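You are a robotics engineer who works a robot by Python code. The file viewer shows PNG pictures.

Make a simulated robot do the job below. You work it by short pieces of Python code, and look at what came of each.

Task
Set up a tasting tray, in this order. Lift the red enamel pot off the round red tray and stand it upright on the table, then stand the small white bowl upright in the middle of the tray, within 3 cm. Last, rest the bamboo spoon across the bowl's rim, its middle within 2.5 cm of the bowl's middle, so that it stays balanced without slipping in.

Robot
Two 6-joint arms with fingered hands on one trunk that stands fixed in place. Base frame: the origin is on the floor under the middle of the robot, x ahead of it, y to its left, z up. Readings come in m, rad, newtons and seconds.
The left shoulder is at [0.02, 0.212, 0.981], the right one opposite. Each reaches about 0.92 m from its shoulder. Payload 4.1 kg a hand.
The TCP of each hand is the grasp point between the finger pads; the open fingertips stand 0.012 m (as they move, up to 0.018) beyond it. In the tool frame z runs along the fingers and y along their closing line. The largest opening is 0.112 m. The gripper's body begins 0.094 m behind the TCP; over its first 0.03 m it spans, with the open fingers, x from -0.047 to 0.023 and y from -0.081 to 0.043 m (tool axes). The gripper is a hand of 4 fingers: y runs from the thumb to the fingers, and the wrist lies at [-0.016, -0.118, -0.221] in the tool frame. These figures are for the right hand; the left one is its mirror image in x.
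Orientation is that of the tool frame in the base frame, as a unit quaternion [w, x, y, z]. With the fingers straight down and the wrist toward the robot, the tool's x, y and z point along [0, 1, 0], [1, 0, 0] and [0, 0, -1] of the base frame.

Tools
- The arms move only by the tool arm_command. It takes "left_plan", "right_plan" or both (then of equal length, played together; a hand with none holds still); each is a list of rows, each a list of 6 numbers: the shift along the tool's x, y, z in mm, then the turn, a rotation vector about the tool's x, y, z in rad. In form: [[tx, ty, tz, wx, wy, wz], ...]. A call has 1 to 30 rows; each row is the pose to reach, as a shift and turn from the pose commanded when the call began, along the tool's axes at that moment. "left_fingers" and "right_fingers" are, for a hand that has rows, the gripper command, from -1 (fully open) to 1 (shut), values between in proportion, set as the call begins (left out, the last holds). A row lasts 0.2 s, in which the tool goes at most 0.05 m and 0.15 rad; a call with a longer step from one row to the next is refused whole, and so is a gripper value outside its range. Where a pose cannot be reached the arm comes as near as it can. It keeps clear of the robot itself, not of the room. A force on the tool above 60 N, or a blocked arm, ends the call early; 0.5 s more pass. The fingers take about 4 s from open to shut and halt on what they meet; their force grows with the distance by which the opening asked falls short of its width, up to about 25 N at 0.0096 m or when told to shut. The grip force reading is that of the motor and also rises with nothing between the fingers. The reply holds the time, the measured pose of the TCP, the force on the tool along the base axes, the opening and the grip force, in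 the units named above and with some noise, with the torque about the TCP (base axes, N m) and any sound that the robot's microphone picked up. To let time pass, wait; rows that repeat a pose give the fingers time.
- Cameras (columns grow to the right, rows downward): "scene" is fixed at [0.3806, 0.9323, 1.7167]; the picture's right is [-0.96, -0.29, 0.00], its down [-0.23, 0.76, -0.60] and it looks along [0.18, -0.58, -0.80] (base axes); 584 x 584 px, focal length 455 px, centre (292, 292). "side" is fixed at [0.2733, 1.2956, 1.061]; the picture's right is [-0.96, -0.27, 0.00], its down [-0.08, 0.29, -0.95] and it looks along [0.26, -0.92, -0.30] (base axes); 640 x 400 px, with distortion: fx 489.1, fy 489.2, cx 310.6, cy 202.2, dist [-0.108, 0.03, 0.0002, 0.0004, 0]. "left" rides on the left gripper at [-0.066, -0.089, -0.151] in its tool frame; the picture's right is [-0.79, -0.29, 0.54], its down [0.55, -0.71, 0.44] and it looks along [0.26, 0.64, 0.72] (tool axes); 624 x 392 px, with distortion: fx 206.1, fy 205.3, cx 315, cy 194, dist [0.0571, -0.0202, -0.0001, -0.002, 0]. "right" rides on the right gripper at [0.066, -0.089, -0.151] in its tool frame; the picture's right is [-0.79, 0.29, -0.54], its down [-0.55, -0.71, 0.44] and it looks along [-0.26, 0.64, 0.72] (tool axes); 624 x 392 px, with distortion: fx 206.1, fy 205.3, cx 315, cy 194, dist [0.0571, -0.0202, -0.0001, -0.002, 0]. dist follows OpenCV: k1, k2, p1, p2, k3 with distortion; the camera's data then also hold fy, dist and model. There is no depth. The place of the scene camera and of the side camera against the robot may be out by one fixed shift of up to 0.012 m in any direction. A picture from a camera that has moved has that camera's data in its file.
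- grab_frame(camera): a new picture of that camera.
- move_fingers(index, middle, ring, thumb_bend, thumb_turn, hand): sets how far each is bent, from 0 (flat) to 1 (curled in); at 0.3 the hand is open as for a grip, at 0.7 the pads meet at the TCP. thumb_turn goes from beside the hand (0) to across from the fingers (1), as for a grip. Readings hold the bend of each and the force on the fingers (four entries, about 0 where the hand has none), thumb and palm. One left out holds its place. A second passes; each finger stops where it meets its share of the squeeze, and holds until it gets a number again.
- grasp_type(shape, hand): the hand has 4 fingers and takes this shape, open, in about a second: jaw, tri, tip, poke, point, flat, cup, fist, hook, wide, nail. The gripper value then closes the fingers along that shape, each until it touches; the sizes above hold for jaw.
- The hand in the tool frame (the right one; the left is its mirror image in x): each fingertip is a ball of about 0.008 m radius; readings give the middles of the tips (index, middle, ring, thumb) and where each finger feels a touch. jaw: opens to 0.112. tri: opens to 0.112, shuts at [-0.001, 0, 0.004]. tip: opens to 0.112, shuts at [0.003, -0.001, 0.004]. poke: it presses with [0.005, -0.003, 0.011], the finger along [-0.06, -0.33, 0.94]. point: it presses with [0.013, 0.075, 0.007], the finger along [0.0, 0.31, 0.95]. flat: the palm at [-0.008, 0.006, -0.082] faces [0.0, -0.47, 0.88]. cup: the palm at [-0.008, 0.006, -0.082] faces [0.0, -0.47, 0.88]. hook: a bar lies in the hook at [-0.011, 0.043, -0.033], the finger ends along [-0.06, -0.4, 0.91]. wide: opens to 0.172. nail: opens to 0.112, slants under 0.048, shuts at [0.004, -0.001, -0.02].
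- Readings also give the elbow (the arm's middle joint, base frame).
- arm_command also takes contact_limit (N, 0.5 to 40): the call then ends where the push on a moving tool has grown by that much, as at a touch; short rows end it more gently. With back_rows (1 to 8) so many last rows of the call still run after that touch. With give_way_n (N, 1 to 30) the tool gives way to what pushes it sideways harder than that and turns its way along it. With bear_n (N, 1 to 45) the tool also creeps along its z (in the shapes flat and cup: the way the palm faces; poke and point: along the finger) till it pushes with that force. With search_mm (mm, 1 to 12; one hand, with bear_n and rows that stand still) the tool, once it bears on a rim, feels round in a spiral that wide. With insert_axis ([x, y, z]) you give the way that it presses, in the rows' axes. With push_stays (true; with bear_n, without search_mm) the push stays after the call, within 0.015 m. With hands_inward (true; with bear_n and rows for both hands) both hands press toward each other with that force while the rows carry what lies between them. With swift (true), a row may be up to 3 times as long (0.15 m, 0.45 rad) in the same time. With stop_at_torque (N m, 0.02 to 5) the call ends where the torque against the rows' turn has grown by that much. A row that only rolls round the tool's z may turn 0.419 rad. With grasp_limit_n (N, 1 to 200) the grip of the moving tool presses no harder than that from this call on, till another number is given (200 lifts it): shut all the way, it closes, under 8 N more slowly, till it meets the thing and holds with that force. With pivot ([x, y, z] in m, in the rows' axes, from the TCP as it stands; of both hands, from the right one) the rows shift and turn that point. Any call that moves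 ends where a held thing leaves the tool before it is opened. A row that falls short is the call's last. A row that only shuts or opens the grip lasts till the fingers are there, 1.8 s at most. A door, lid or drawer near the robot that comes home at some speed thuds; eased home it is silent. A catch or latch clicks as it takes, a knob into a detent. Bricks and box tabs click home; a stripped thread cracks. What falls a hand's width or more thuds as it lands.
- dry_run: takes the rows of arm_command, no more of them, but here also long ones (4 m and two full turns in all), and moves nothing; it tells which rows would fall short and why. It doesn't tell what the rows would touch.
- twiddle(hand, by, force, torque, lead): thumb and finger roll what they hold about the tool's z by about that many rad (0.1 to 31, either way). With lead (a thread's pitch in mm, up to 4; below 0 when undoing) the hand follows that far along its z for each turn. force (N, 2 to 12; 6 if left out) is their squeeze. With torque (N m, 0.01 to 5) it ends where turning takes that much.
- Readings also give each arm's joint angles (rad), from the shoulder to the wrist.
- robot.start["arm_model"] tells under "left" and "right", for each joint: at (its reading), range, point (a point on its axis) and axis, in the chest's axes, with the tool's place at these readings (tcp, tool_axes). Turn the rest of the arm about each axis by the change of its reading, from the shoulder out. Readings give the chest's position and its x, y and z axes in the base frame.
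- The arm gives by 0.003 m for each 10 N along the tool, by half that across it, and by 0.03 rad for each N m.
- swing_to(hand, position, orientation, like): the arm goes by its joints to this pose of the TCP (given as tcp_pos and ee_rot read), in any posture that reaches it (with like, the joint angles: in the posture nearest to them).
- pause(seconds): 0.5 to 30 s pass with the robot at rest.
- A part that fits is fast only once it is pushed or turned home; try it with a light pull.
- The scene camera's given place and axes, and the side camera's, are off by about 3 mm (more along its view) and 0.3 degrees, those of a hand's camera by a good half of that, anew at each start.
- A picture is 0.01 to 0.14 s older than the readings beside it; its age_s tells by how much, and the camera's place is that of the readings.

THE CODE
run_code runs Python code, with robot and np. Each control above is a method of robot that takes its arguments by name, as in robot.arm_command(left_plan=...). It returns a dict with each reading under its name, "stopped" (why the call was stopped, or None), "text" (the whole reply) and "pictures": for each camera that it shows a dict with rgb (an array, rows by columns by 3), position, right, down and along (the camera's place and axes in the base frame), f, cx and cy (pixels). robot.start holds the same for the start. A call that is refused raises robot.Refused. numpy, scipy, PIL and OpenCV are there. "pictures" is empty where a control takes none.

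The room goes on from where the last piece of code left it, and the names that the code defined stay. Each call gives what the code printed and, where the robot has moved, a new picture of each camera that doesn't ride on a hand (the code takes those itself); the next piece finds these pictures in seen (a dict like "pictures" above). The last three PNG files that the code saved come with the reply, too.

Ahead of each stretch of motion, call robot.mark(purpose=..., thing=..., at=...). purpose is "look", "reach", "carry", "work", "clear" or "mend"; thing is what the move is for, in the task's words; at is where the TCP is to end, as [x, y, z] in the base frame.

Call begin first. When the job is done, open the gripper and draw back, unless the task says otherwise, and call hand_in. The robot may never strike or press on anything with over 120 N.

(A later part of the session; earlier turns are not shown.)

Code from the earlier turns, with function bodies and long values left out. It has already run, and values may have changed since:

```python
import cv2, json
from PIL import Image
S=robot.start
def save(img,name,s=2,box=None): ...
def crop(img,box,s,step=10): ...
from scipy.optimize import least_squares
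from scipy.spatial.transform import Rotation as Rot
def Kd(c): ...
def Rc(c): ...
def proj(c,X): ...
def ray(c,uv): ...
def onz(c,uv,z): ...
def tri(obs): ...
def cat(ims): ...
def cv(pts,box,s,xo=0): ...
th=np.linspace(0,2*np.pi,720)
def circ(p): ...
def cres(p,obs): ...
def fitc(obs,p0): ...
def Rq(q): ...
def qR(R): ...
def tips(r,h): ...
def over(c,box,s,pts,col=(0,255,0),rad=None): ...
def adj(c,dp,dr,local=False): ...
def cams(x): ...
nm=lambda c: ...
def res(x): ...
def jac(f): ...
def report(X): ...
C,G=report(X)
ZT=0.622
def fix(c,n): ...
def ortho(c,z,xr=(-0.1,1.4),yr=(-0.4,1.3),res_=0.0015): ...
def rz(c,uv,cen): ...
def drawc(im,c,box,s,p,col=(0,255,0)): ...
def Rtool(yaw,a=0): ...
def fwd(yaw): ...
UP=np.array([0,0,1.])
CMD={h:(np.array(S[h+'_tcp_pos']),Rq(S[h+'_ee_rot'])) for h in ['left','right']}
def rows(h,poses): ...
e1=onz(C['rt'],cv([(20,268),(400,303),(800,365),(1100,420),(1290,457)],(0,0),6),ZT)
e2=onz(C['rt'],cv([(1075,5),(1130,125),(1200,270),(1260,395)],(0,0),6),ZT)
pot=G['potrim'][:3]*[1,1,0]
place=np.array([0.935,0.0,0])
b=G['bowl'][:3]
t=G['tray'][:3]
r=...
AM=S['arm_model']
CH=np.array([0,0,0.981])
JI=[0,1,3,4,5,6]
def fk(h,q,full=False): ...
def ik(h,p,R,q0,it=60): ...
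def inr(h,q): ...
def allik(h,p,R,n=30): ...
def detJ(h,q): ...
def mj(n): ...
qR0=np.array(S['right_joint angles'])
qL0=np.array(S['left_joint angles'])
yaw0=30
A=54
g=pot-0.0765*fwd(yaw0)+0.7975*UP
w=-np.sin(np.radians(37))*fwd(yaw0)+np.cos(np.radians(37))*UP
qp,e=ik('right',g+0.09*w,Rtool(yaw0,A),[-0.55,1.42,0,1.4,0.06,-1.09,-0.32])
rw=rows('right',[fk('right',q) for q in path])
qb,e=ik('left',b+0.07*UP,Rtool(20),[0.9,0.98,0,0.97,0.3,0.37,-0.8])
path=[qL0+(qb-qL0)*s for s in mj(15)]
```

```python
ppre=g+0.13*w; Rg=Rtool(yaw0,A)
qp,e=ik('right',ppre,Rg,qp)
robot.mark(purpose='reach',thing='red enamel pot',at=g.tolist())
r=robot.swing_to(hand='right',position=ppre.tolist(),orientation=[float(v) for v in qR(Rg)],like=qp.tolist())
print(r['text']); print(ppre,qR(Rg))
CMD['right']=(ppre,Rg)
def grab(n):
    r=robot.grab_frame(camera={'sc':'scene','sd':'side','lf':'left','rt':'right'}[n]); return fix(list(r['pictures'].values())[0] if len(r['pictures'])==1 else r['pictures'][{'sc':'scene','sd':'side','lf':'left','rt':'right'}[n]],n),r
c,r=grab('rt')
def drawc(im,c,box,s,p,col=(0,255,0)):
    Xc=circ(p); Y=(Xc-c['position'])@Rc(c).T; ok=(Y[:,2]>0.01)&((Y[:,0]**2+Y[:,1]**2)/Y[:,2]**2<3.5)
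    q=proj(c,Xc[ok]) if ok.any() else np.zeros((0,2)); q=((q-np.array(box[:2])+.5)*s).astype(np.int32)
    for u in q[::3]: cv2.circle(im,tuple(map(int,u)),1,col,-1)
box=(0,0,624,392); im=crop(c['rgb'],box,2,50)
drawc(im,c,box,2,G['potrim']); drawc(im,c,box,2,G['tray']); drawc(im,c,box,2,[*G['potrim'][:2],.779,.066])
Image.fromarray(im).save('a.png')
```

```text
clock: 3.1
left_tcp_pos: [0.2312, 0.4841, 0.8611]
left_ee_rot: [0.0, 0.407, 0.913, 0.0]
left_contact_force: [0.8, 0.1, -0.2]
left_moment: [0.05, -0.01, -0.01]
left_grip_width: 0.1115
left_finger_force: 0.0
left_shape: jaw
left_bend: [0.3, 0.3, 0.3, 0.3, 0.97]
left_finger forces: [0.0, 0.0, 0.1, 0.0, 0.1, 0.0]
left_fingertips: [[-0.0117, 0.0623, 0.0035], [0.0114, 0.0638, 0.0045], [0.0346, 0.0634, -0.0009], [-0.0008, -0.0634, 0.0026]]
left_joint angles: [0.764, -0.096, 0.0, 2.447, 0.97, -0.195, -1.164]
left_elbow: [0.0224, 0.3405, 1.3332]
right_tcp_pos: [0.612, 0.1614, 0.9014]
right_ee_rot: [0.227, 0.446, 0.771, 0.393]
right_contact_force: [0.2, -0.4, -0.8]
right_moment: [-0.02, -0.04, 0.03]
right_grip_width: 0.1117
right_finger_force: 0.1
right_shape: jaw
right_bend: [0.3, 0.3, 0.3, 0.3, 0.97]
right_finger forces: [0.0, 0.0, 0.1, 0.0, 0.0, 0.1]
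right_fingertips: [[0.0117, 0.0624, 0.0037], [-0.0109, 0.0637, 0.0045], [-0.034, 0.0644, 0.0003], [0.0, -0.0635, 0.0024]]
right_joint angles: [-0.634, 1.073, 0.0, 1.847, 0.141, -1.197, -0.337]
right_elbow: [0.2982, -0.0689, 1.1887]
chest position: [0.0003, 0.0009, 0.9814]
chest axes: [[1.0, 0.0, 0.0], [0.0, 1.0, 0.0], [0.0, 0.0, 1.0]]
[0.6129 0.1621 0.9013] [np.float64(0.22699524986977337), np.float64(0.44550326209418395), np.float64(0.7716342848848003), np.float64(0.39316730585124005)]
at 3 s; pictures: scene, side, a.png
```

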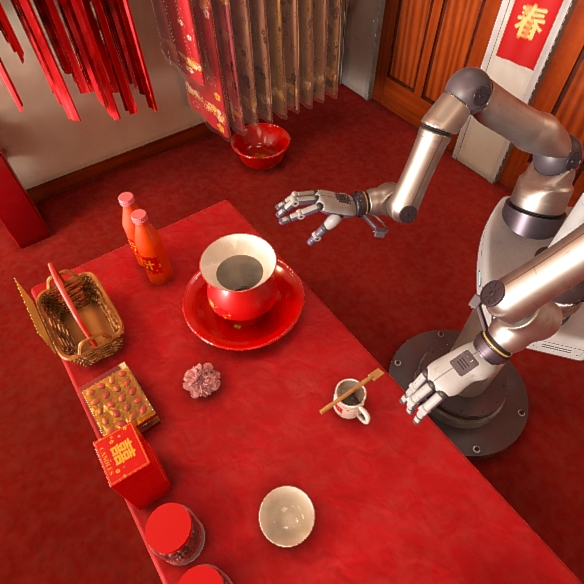

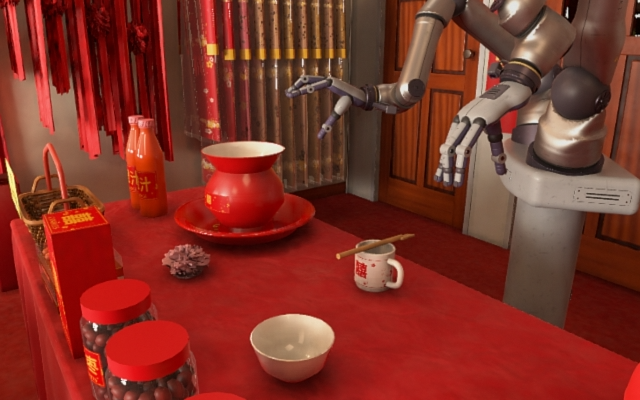

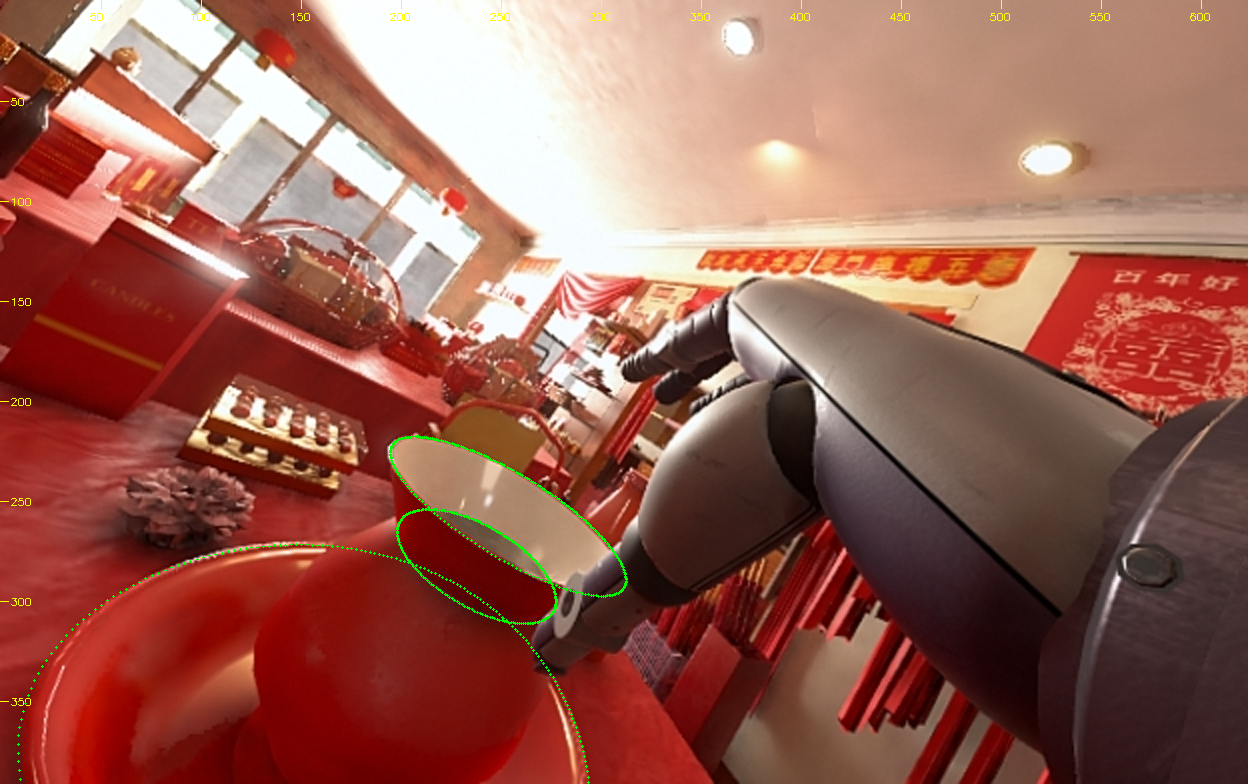

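```python
def show(r,h):
    print('stopped',r['stopped'],'clock',r['clock'])
    for k in r:
        if k.startswith(h): print(k,r[k])
    ex=[l for l in r['text'].split('\n') if not l.startswith(('left_','right_','chest','clock'))]
    if ex: print(ex)
def go(h,poses,fingers=None,**kw):
    a={h+'_plan':rows(h,poses)}
    if fingers is not None: a[h+'_fingers']=fingers
    r=robot.arm_command(**a,**kw)
    CMD[h]=poses[-1] if not r['stopped'] else (np.array(r[h+'_tcp_pos']),Rq(r[h+'_ee_rot']))
    return r
def slerp(R0,R1,s): return R0@Rot.from_rotvec(s*Rot.from_matrix(R0.T@R1).as_rotvec()).as_matrix()
def line(h,p1,R1,n):
    p0,R0=CMD[h]; return [(p0+(p1-p0)*s,slerp(R0,R1,s)) for s in mj(n)]
gg=g+0.002*w
r=go('right',line('right',gg,Rg,13),fingers=0.25)
show(r,'right'); print(gg)
c,_=grab('rt'); d,_=grab('sd'); e_,_=grab('sc')
Image.fromarray(crop(c['rgb'],(100,100,450,392),3,50)).save('a.png')
Image.fromarray(cat([crop(d['rgb'],(190,110,370,250),5),crop(e_['rgb'],(190,210,350,350),5)])).save('b.png')
```

```text
stopped None clock 6.0
right_tcp_pos [0.6791, 0.2002, 0.798]
right_ee_rot [0.226, 0.447, 0.772, 0.392]
right_contact_force [0.5, -0.8, 0.4]
right_moment [0.02, 0.02, 0.02]
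right_grip_width 0.0411
right_finger_force 0.0
right_shape jaw
right_bend [0.55, 0.55, 0.55, 0.56, 1.0]
right_finger forces [0.0, 0.0, 0.0, 0.1, 0.0, 0.0]
right_fingertips [[0.0093, 0.0279, 0.0036], [-0.0105, 0.0291, 0.0039], [-0.032, 0.0292, 0.0009], [-0.0004, -0.029, 0.0032]]
right_joint angles [-0.555, 1.41, 0.0, 1.407, 0.061, -1.089, -0.325]
right_elbow [0.3377, -0.0347, 1.0725]
right joints allow a turn about the tool's z of [2.443, -2.269]
["right joints allow a turn about the tool's z of: [2.443, -2.269]"]
[0.6796 0.2006 0.7991]
at 6 s; pictures: scene, side, a.png, b.png
```

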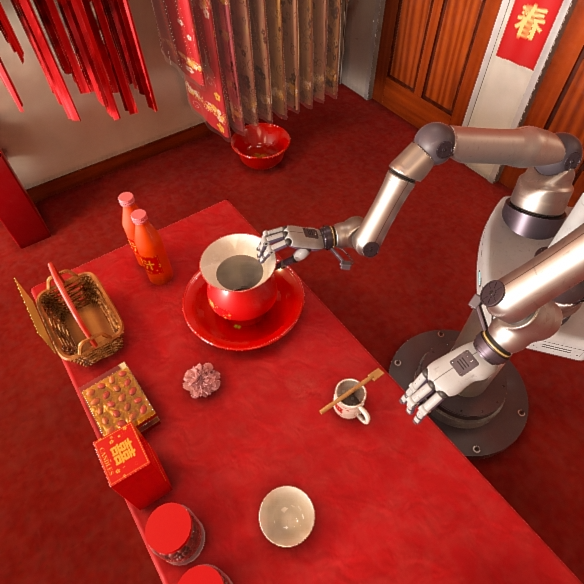

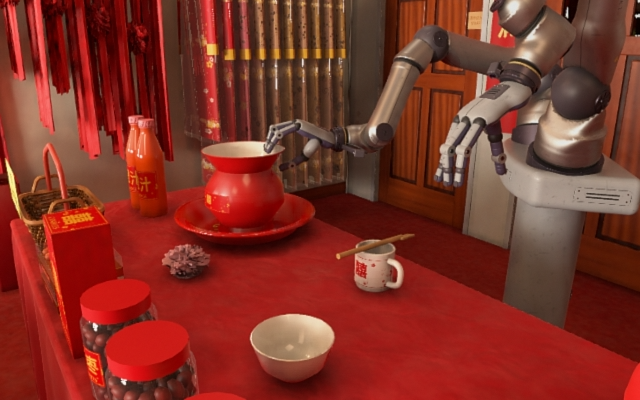

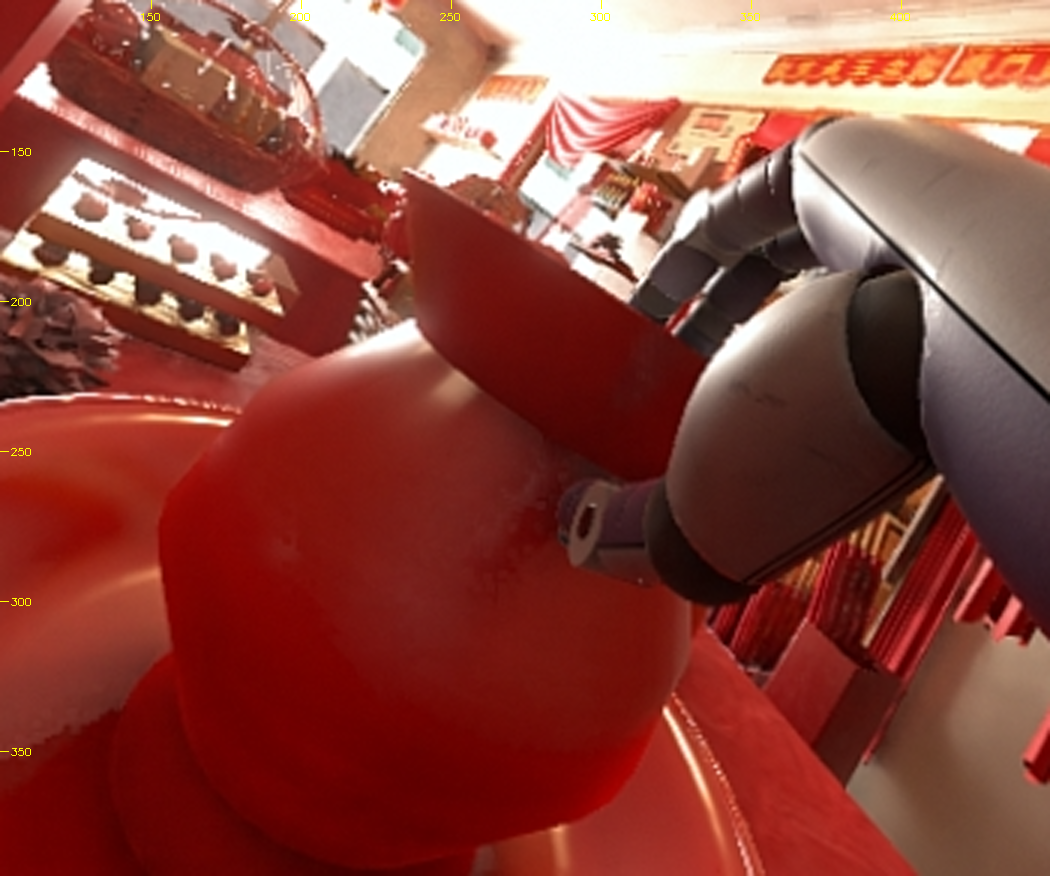

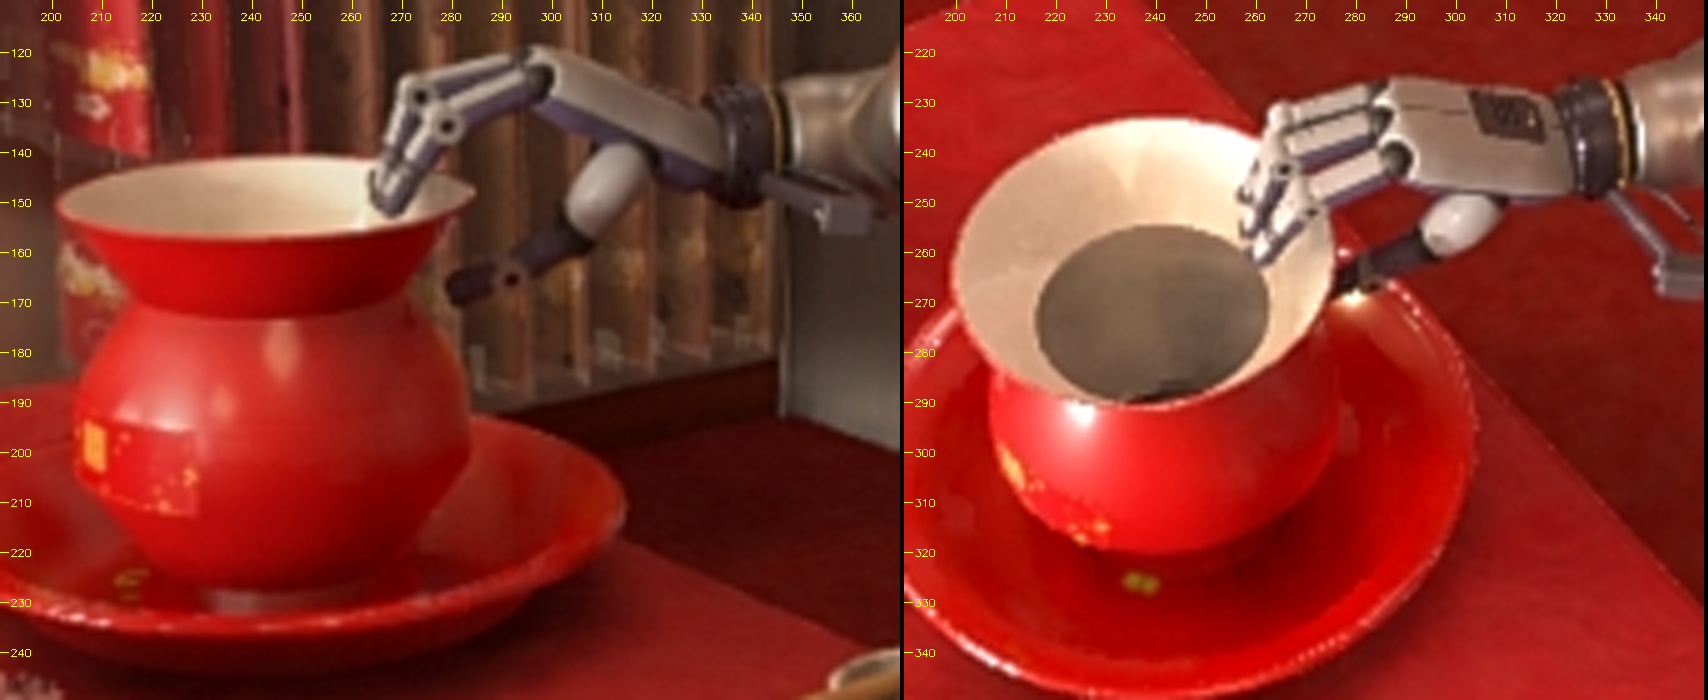

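```python
p_,R_=np.array(r['right_tcp_pos']),Rq(r['right_ee_rot'])
for name,a_,b_ in [('idx pip',(448,126),(1311,212)),('mid pip',(420,96),(1283,168)),('idx mcp',(538,78),(1398,160))]:
    Xp,er=tri([(d,cv([a_],(190,110),5)[0]),(e_,cv([b_],(190,210),5,904)[0])]); print(name,R_.T@(Xp-p_),er)
for pl in [(0.935,0),(0.925,0.0),(0.92,-0.003)]:
  for a1 in [54,60,64,68,72]:
    print(pl,a1,[(y,np.round(q[3],2),round(e,4)) for y in [10,13,16] for q,e in [ik('right',np.array([*pl,0])-0.078*fwd(y)+0.792*UP,Rtool(y,a1),[-0.21,1.52,0,0.81,-0.02,-0.7,-0.33])]])
```

```text
idx pip [ 0.0194  0.0447 -0.041 ] [array([-0.2, -0. ]), array([0.2, 0.1])]
mid pip [-0.0032  0.0592 -0.0401] [array([-0.2, -0. ]), array([0.2, 0. ])]
idx mcp [ 0.0132  0.0339 -0.0902] [array([ 0.1, -0. ]), array([-0.1,  0.1])]
(0.935, 0) 54 [(10, np.float64(0.8), np.float64(0.0)), (13, np.float64(0.83), np.float64(0.0)), (16, np.float64(0.84), np.float64(0.0))]
(0.935, 0) 60 [(10, np.float64(0.77), np.float64(0.0)), (13, np.float64(0.79), np.float64(0.0)), (16, np.float64(0.8), np.float64(0.0))]
(0.935, 0) 64 [(10, np.float64(0.72), np.float64(0.0)), (13, np.float64(0.74), np.float64(0.0)), (16, np.float64(0.75), np.float64(0.0))]
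(0.935, 0) 68 [(10, np.float64(0.63), np.float64(0.0)), (13, np.float64(0.66), np.float64(0.0)), (16, np.float64(0.66), np.float64(0.0))]
(0.935, 0) 72 [(10, np.float64(0.49), np.float64(0.0)), (13, np.float64(0.51), np.float64(0.0)), (16, np.float64(0.51), np.float64(0.0))]
(0.925, 0.0) 54 [(10, np.float64(0.89), np.float64(0.0)), (13, np.float64(0.92), np.float64(0.0)), (16, np.float64(0.93), np.float64(0.0))]
(0.925, 0.0) 60 [(10, np.float64(0.87), np.float64(0.0)), (13, np.float64(0.89), np.float64(0.0)), (16, np.float64(0.9), np.float64(0.0))]
(0.925, 0.0) 64 [(10, np.float64(0.82), np.float64(0.0)), (13, np.float64(0.85), np.float64(0.0)), (16, np.float64(0.86), np.float64(0.0))]
(0.925, 0.0) 68 [(10, np.float64(0.76), np.float64(0.0)), (13, np.float64(0.78), np.float64(0.0)), (16, np.float64(0.79), np.float64(0.0))]
(0.925, 0.0) 72 [(10, np.float64(0.66), np.float64(0.0)), (13, np.float64(0.68), np.float64(0.0)), (16, np.float64(0.68), np.float64(0.0))]
(0.92, -0.003) 54 [(10, np.float64(0.94), np.float64(0.0)), (13, np.float64(0.97), np.float64(0.0)), (16, np.float64(0.98), np.float64(0.0))]
(0.92, -0.003) 60 [(10, np.float64(0.92), np.float64(0.0)), (13, np.float64(0.94), np.float64(0.0)), (16, np.float64(0.95), np.float64(0.0))]
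(0.92, -0.003) 64 [(10, np.float64(0.88), np.float64(0.0)), (13, np.float64(0.9), np.float64(0.0)), (16, np.float64(0.91), np.float64(0.0))]
(0.92, -0.003) 68 [(10, np.float64(0.82), np.float64(0.0)), (13, np.float64(0.84), np.float64(0.0)), (16, np.float64(0.85), np.float64(0.0))]
(0.92, -0.003) 72 [(10, np.float64(0.73), np.float64(0.0)), (13, np.float64(0.75), np.float64(0.0)), (16, np.float64(0.75), np.float64(0.0))]
at 6 s; pictures: none, as the robot has not moved
```

```python
r=go('right',[CMD['right']],fingers=1.0)
show(r,'right')
def potpics(bs=(190,110,370,250),bc=(190,210,350,350)):
    global c,d,e_
    c,_=grab('rt'); d,_=grab('sd'); e_,rr=grab('sc')
    Image.fromarray(crop(c['rgb'],(100,100,450,392),3,50)).save('a.png')
    Image.fromarray(cat([crop(d['rgb'],bs,5),crop(e_['rgb'],bc,5)])).save('b.png'); return rr
rr=potpics(); show(rr,'right')
```

```text
stopped None clock 8.9
right_tcp_pos [0.6797, 0.2004, 0.7978]
right_ee_rot [0.226, 0.446, 0.773, 0.391]
right_contact_force [0.5, 0.2, -0.1]
right_mean force [0.38, 0.34, 0.3]
right_moment [-0.07, 0.05, 0.07]
right_grip_width 0.0017
right_finger_force 25.2
right_shape jaw
right_bend [0.69, 0.69, 0.64, 0.7, 1.0]
right_finger forces [12.6, 6.1, 3.3, 0.0, 22.8, 0.0]
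right_fingertips [[0.0071, 0.009, 0.0038], [-0.0104, 0.0088, 0.0049], [-0.0298, 0.0168, -0.0005], [0.0012, -0.0063, 0.0028]]
right_touch [[0.0082, 0.0049, 0.0034], [-0.0131, 0.0039, 0.0022], [-0.0322, 0.0112, -0.0026], [-0.0002, -0.0009, 0.0036]]
right_joint angles [-0.555, 1.41, 0.0, 1.407, 0.061, -1.084, -0.326]
right_elbow [0.3377, -0.0347, 1.0725]
right joints allow a turn about the tool's z of [2.443, -2.269]
["right joints allow a turn about the tool's z of: [2.443, -2.269]"]
Traceback (most recent call last):
  File "code16", line 9, in <module>
    rr=potpics(); show(rr,'right')
                  ~~~~^^^^^^^^^^^^
  File "code14", line 3, in show
    print('stopped',r['stopped'],'clock',r['clock'])
                                         ~^^^^^^^^^
KeyError: 'clock'
at 9 s; pictures: scene, side, a.png, b.png
```

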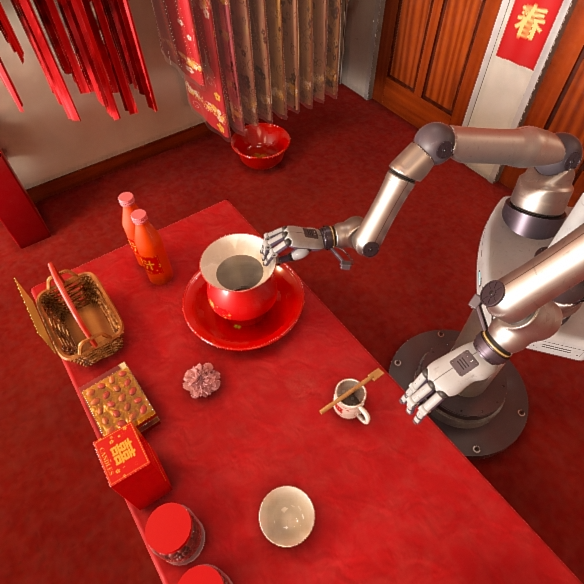

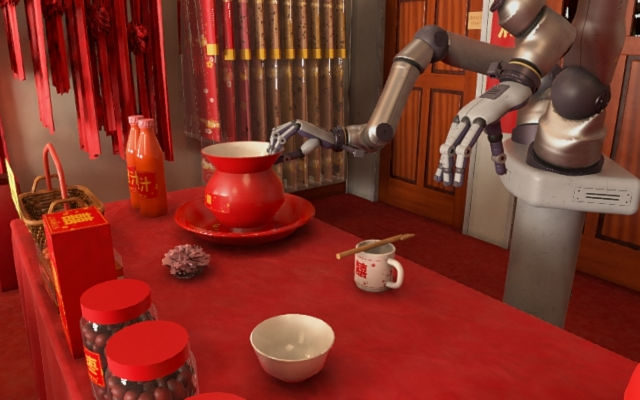

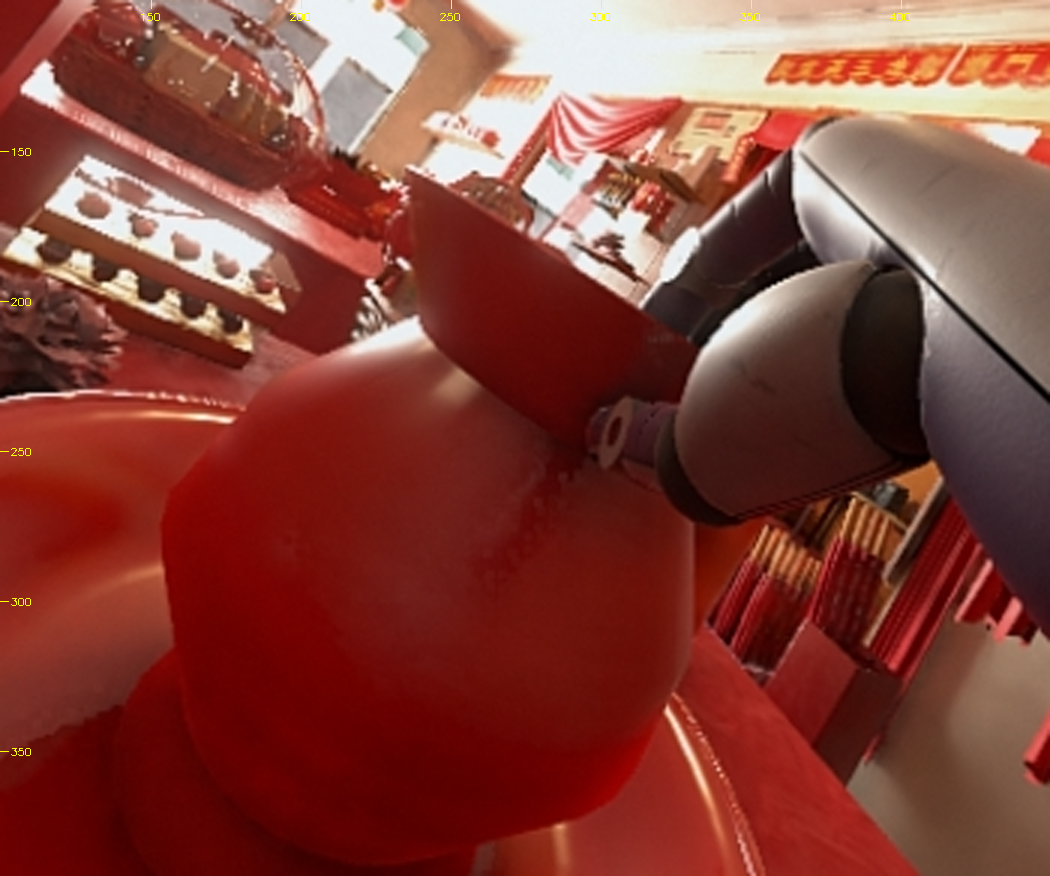

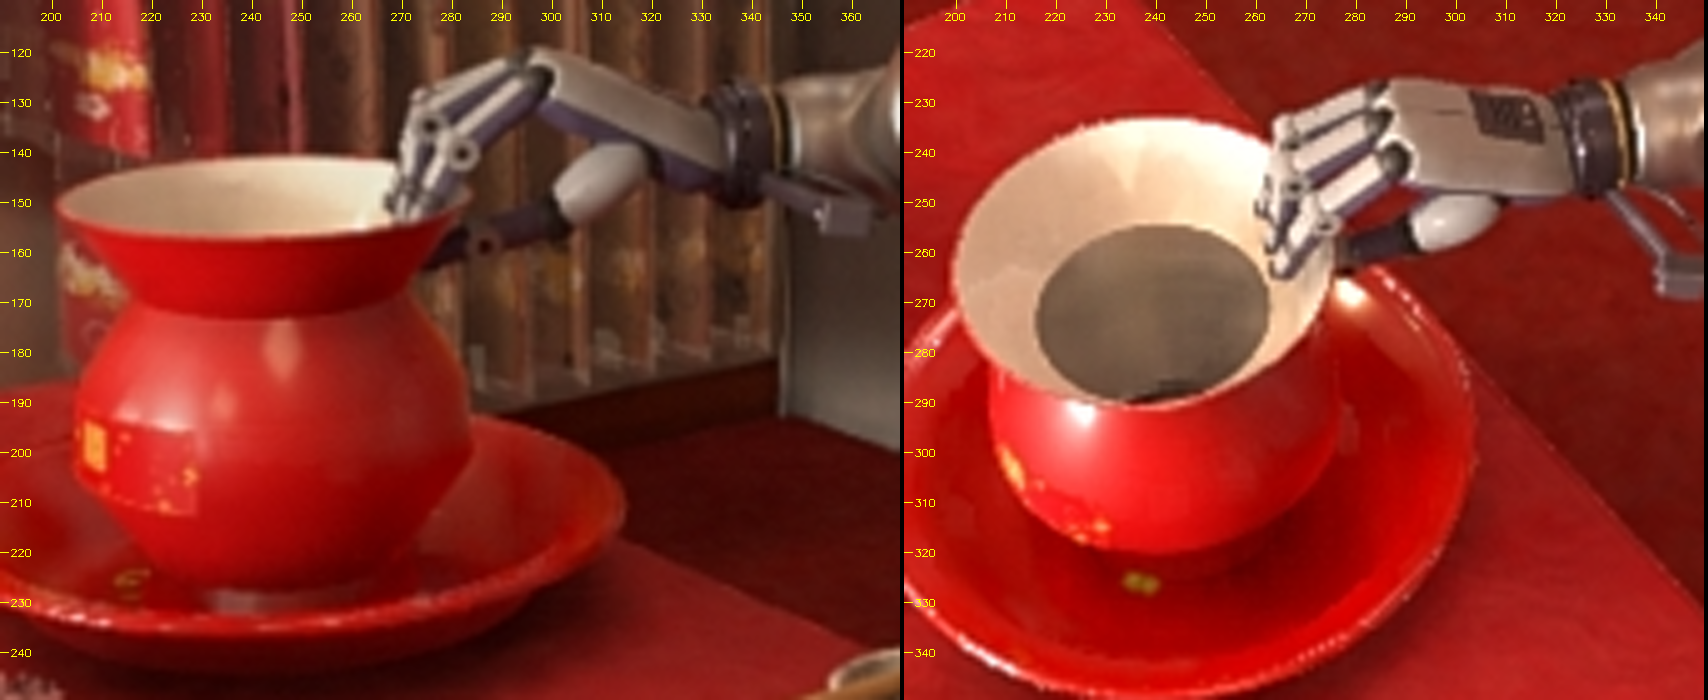

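```python
place=np.array([0.932,0.0,0]); yaw1=14
robot.mark(purpose='carry',thing='red enamel pot',at=(place-0.078*fwd(yaw1)+0.794*UP).tolist())
Gpose=(np.array(r['right_tcp_pos']),Rq(r['right_ee_rot']))
r=go('right',line('right',gg+0.035*UP,Rtool(yaw0,A+7),8))
show(r,'right')
rr=potpics((190,100,370,250),(190,200,350,350))
```

```text
stopped None clock 11.0
right_tcp_pos [0.6787, 0.201, 0.835]
right_ee_rot [0.252, 0.431, 0.746, 0.44]
right_contact_force [0.0, 0.7, -6.5]
right_moment [-0.21, 0.39, 0.02]
right_grip_width 0.0017
right_finger_force 24.8
right_shape jaw
right_bend [0.69, 0.7, 0.64, 0.7, 1.0]
right_finger forces [16.7, 5.3, 2.9, 0.0, 28.3, 0.1]
right_fingertips [[0.0063, 0.0106, 0.0041], [-0.0104, 0.0088, 0.0049], [-0.0308, 0.0161, -0.0007], [0.0012, -0.0063, 0.0028]]
right_touch [[0.0095, 0.0131, -0.0168], [-0.0132, 0.0041, 0.0021], [-0.0309, 0.0108, -0.0021], [-0.0002, -0.0022, 0.0055]]
right_joint angles [-0.559, 1.393, 0.0, 1.44, 0.021, -1.223, -0.305]
right_elbow [0.337, -0.0398, 1.0759]
right joints allow a turn about the tool's z of [3.142, -2.443]
["right joints allow a turn about the tool's z of: [3.142, -2.443]"]
at 11 s; pictures: scene, side, a.png, b.png
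```

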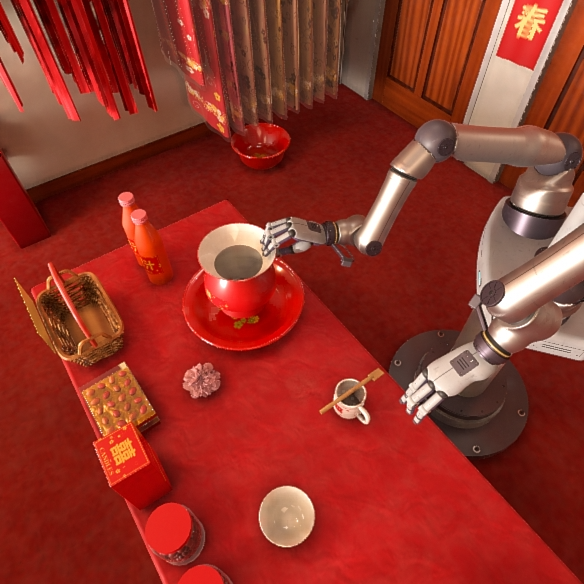

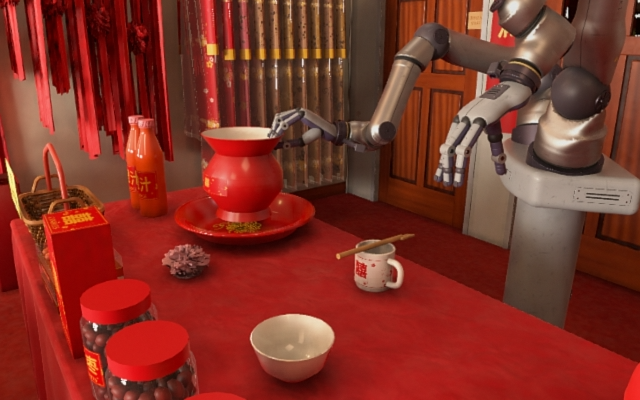

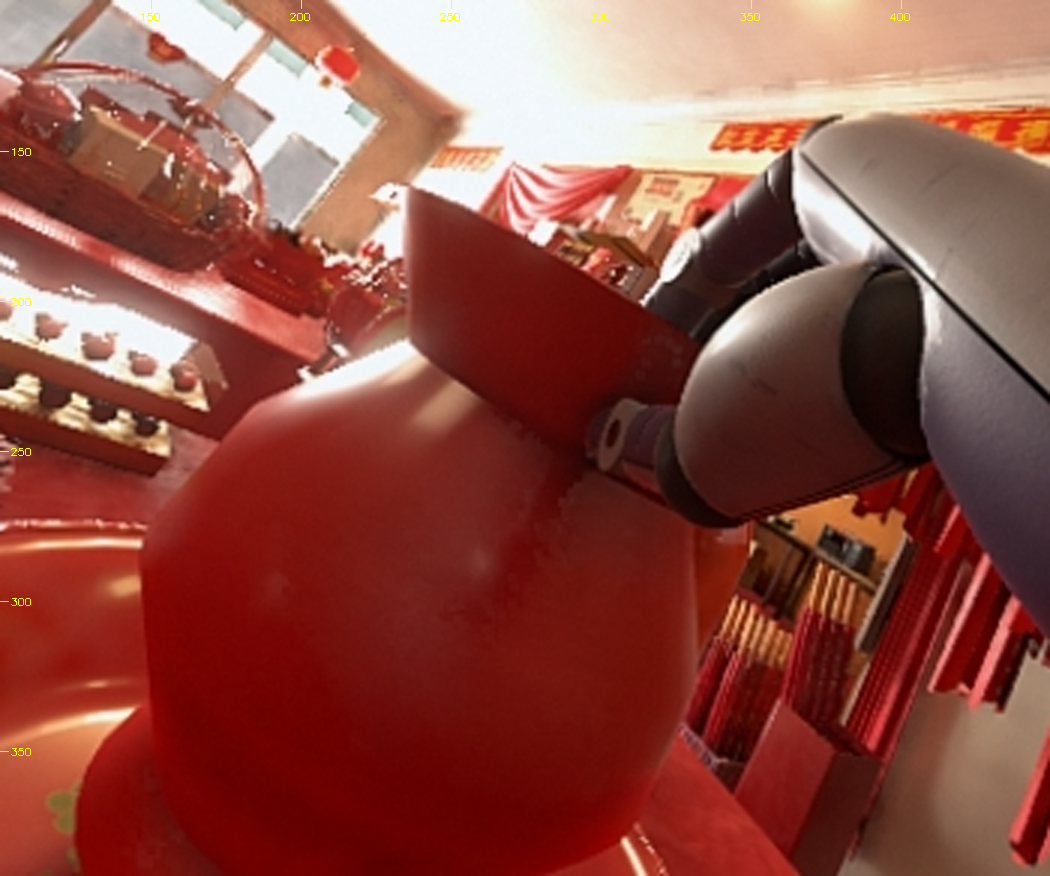

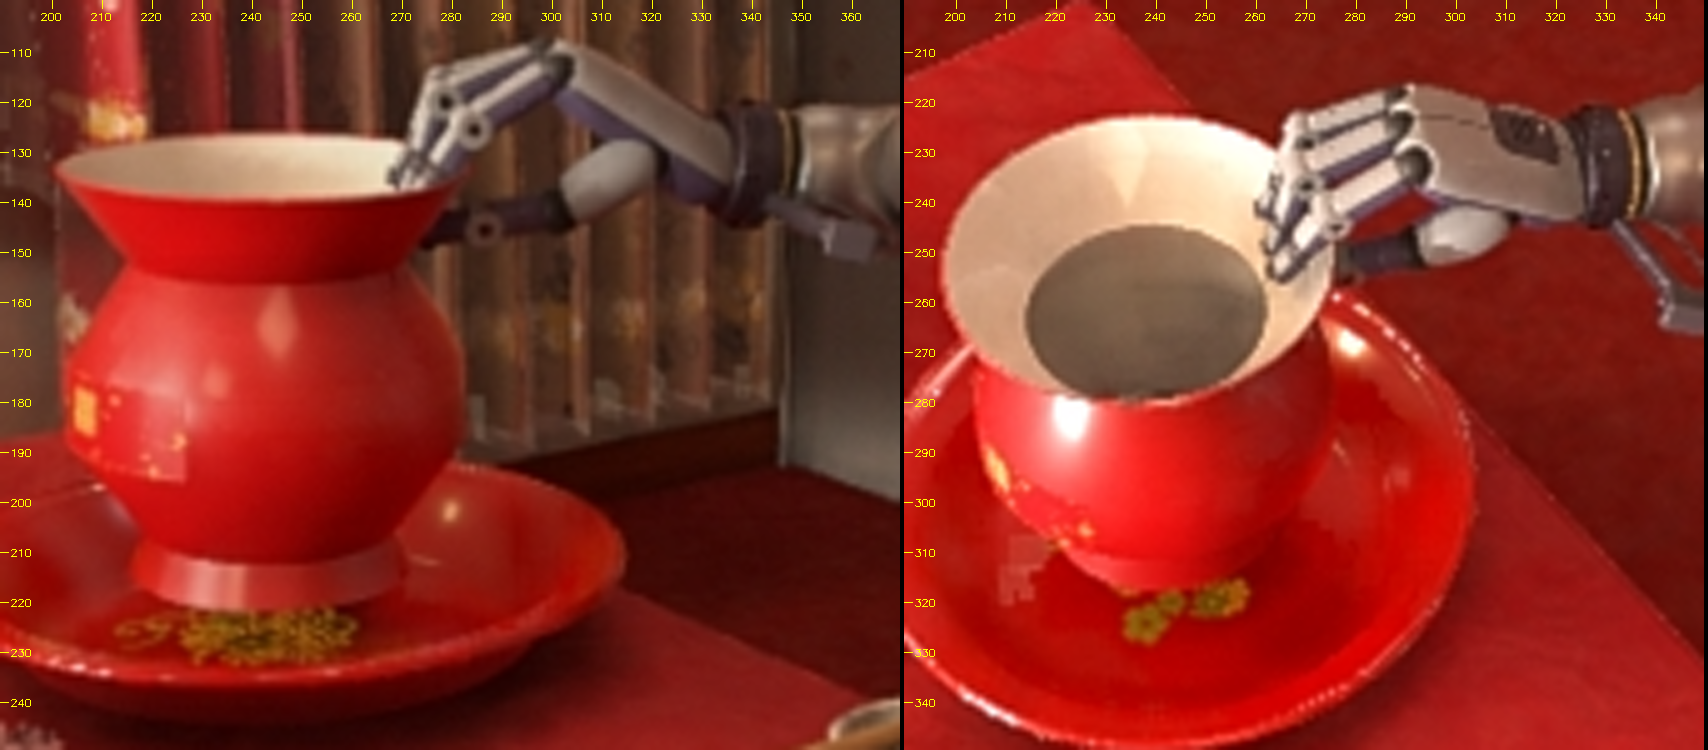

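```python
def circ3(cen,rv,rad,dz=0):
    R=Rot.from_rotvec([rv[0],rv[1],0]).as_matrix(); return np.array(cen)+np.c_[rad*np.cos(th),rad*np.sin(th),np.full(len(th),dz)]@R.T
def cres3(Xc,obs):
    r=[]
    for c,uv in obs:
        q=proj(c,Xc); cen=q.mean(0)
        for u in uv:
            i=np.linalg.norm(q-u,axis=1).argmin(); t=q[(i+1)%719]-q[i-1 if i>0 else -2]; t/=np.linalg.norm(t)
            n=np.array([-t[1],t[0]]); n*=np.sign(n@(q[i]-cen)); r.append(n@(u-q[i]))
    return np.array(r)
o1=[(d,cv([(54,170),(100,148),(180,136),(260,133),(340,136),(390,142),(100,189),(180,198),(260,201),(340,199),(410,191)],(190,100),5)),
    (e_,cv([(941,262),(965,190),(1040,135),(1140,116),(1220,128),(1270,155),(965,335),(1040,390),(1130,405),(1220,388),(1295,335),(1330,272)],(190,200),5,904))]
o2=[(d,cv([(131,572),(160,595),(220,608),(280,611),(350,603),(395,585),(404,572)],(190,100),5))]
f=lambda p:np.r_[cres3(circ3(p[:3],p[3:5],0.0999),o1),cres3(circ3(p[:3],p[3:5],p[5],-0.2),o2)]
s=least_squares(f,[.747,.239,.862,0,0,.069],jac=jac(f)); print(s.x,np.sqrt(np.mean(s.fun**2)))
PR=s.x
pm,Rm=np.array(r['right_tcp_pos']),Rq(r['right_ee_rot'])
Rpot=Rot.from_rotvec([PR[3],PR[4],0]).as_matrix(); foot=PR[:3]-0.2*Rpot[:,2]; print('foot',foot)
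Rz=Rot.from_rotvec([0,0,np.radians(yaw1-yaw0)]).as_matrix(); Rd=Rz@Rpot.T
pc,Rcm=CMD['right']
pend=place+ZT*UP+Rd@(pc-foot); Rend=Rd@Rcm; print(pend,Rend)
from scipy.special import comb
def bez(ctrl,R0,R1,n,rs=(0,1)):
    ctrl=np.array(ctrl); k=len(ctrl)-1; u=np.linspace(0,1,400); B=sum(comb(k,i)*(u**i*(1-u)**(k-i))[:,None]*ctrl[i] for i in range(k+1))
    L=np.r_[0,np.cumsum(np.linalg.norm(np.diff(B,axis=0),axis=1))]; L/=L[-1]; out=[]
    for s in mj(n):
        a=np.clip((s-rs[0])/(rs[1]-rs[0]),0,1)
        out.append((np.array([np.interp(s,L,B[:,i]) for i in range(3)]),slerp(R0,R1,a)))
    return out
ph=pend+0.018*UP
carry=bez([pc,pc+0.06*UP,(pc+ph)/2+0.055*UP,ph+0.085*UP,ph],Rcm,Rend,22)
ft=Rcm.T@(foot-pc)
for p,R in carry: 
    q=p+R@ft; print(q,round(np.linalg.norm(q[:2]-G['tray'][:2]),3))
print(robot.dry_run(right_plan=rows('right',carry+[(pend-0.01*UP,Rend)]))['text'])
```

```text
[ 0.7486  0.236   0.8631  0.0207 -0.0174  0.0689] 0.4775707840137706
foot [0.7521 0.2401 0.6631]
[ 0.8553 -0.0154  0.795 ] [[-0.242   0.4899  0.8375]
 [ 0.9702  0.1304  0.2041]
 [-0.0092  0.862  -0.5069]]
[0.7521 0.2399 0.665 ] 0.006
[0.7527 0.239  0.6702] 0.007
[0.755  0.2358 0.6781] 0.01
[0.7602 0.2289 0.6866] 0.018
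[0.7682 0.2183 0.6939] 0.031
[0.7785 0.2049 0.6994] 0.048
[0.7904 0.1894 0.7034] 0.068
[0.8036 0.1722 0.7062] 0.089
[0.8176 0.1539 0.7079] 0.112
[0.8321 0.1347 0.7086] 0.136
[0.8469 0.1152 0.7083] 0.161
[0.8617 0.0958 0.7069] 0.185
[0.876  0.0767 0.7045] 0.209
[0.8897 0.0586 0.7006] 0.232
[0.9023 0.0418 0.6951] 0.253
[0.9133 0.027  0.6875] 0.271
[0.922  0.0152 0.6777] 0.286
[0.9277 0.0072 0.6665] 0.296
[0.9307 0.0028 0.6557] 0.301
[0.9317 0.0008 0.6472] 0.303
[0.932  0.0002 0.6418] 0.304
[0.932 0.    0.64 ] 0.304
every row is in reach
right fingertips at the last pose, as now bent (base frame): [[0.862, -0.007, 0.792], [0.866, -0.024, 0.791], [0.87, -0.042, 0.799], [0.855, -0.015, 0.778]]
at 11 s; pictures: scene, side
```

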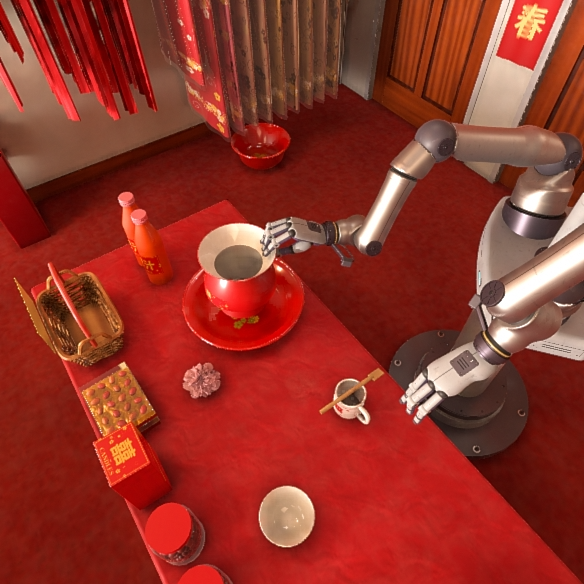

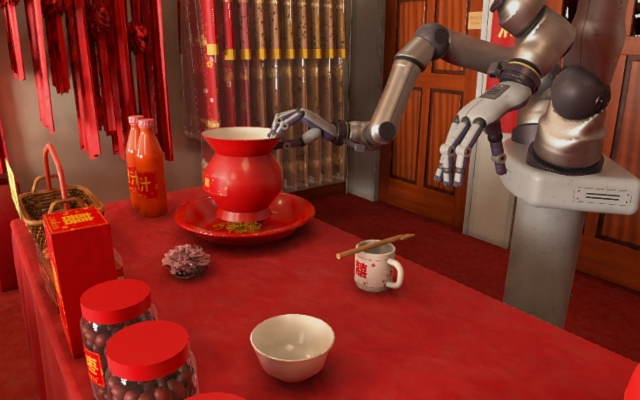

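```python
r=go('right',carry)
show(r,'right')
rr=potpics((150,100,330,250),(150,140,310,300))
box=(0,0,624,392); im=crop(c['rgb'],box,2,50); drawc(im,c,box,2,G['tray']); drawc(im,c,box,2,[*place[:2],.64,.069]); drawc(im,c,box,2,[*place[:2],.84,.1]); Image.fromarray(im).save('a.png')
b1=(150,100,330,250); b2=(150,140,310,300); i1=crop(d['rgb'],b1,5); i2=crop(e_['rgb'],b2,5)
for p in [[*place[:2],.64,.069],[*place[:2],.84,.1]]: drawc(i1,d,b1,5,p); drawc(i2,e_,b2,5,p)
Image.fromarray(cat([i1,i2])).save('b.png')
```

```text
stopped None clock 15.6
right_tcp_pos [0.8558, -0.0158, 0.8146]
right_ee_rot [0.309, 0.531, 0.686, 0.39]
right_contact_force [-0.2, 0.4, -5.2]
right_moment [-0.1, 0.4, 0.03]
right_grip_width 0.0016
right_finger_force 25.2
right_shape jaw
right_bend [0.69, 0.7, 0.65, 0.7, 1.0]
right_finger forces [16.7, 5.1, 2.9, 0.0, 28.0, 0.0]
right_fingertips [[0.0072, 0.0096, 0.0042], [-0.0107, 0.0084, 0.0041], [-0.0308, 0.0161, -0.0007], [0.0005, -0.0064, 0.0029]]
right_touch [[0.0103, 0.0131, -0.0183], [-0.0132, 0.0042, 0.0016], [-0.0322, 0.0111, -0.0015], [-0.0003, -0.0029, 0.0051]]
right_joint angles [-0.202, 1.504, 0.0, 0.888, -0.093, -0.85, -0.286]
right_elbow [0.3858, -0.1387, 0.9942]
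right joints allow a turn about the tool's z of [1.222, -1.222]
["right joints allow a turn about the tool's z of: [1.222, -1.222]"]
at 16 s; pictures: scene, side, a.png, b.png
```

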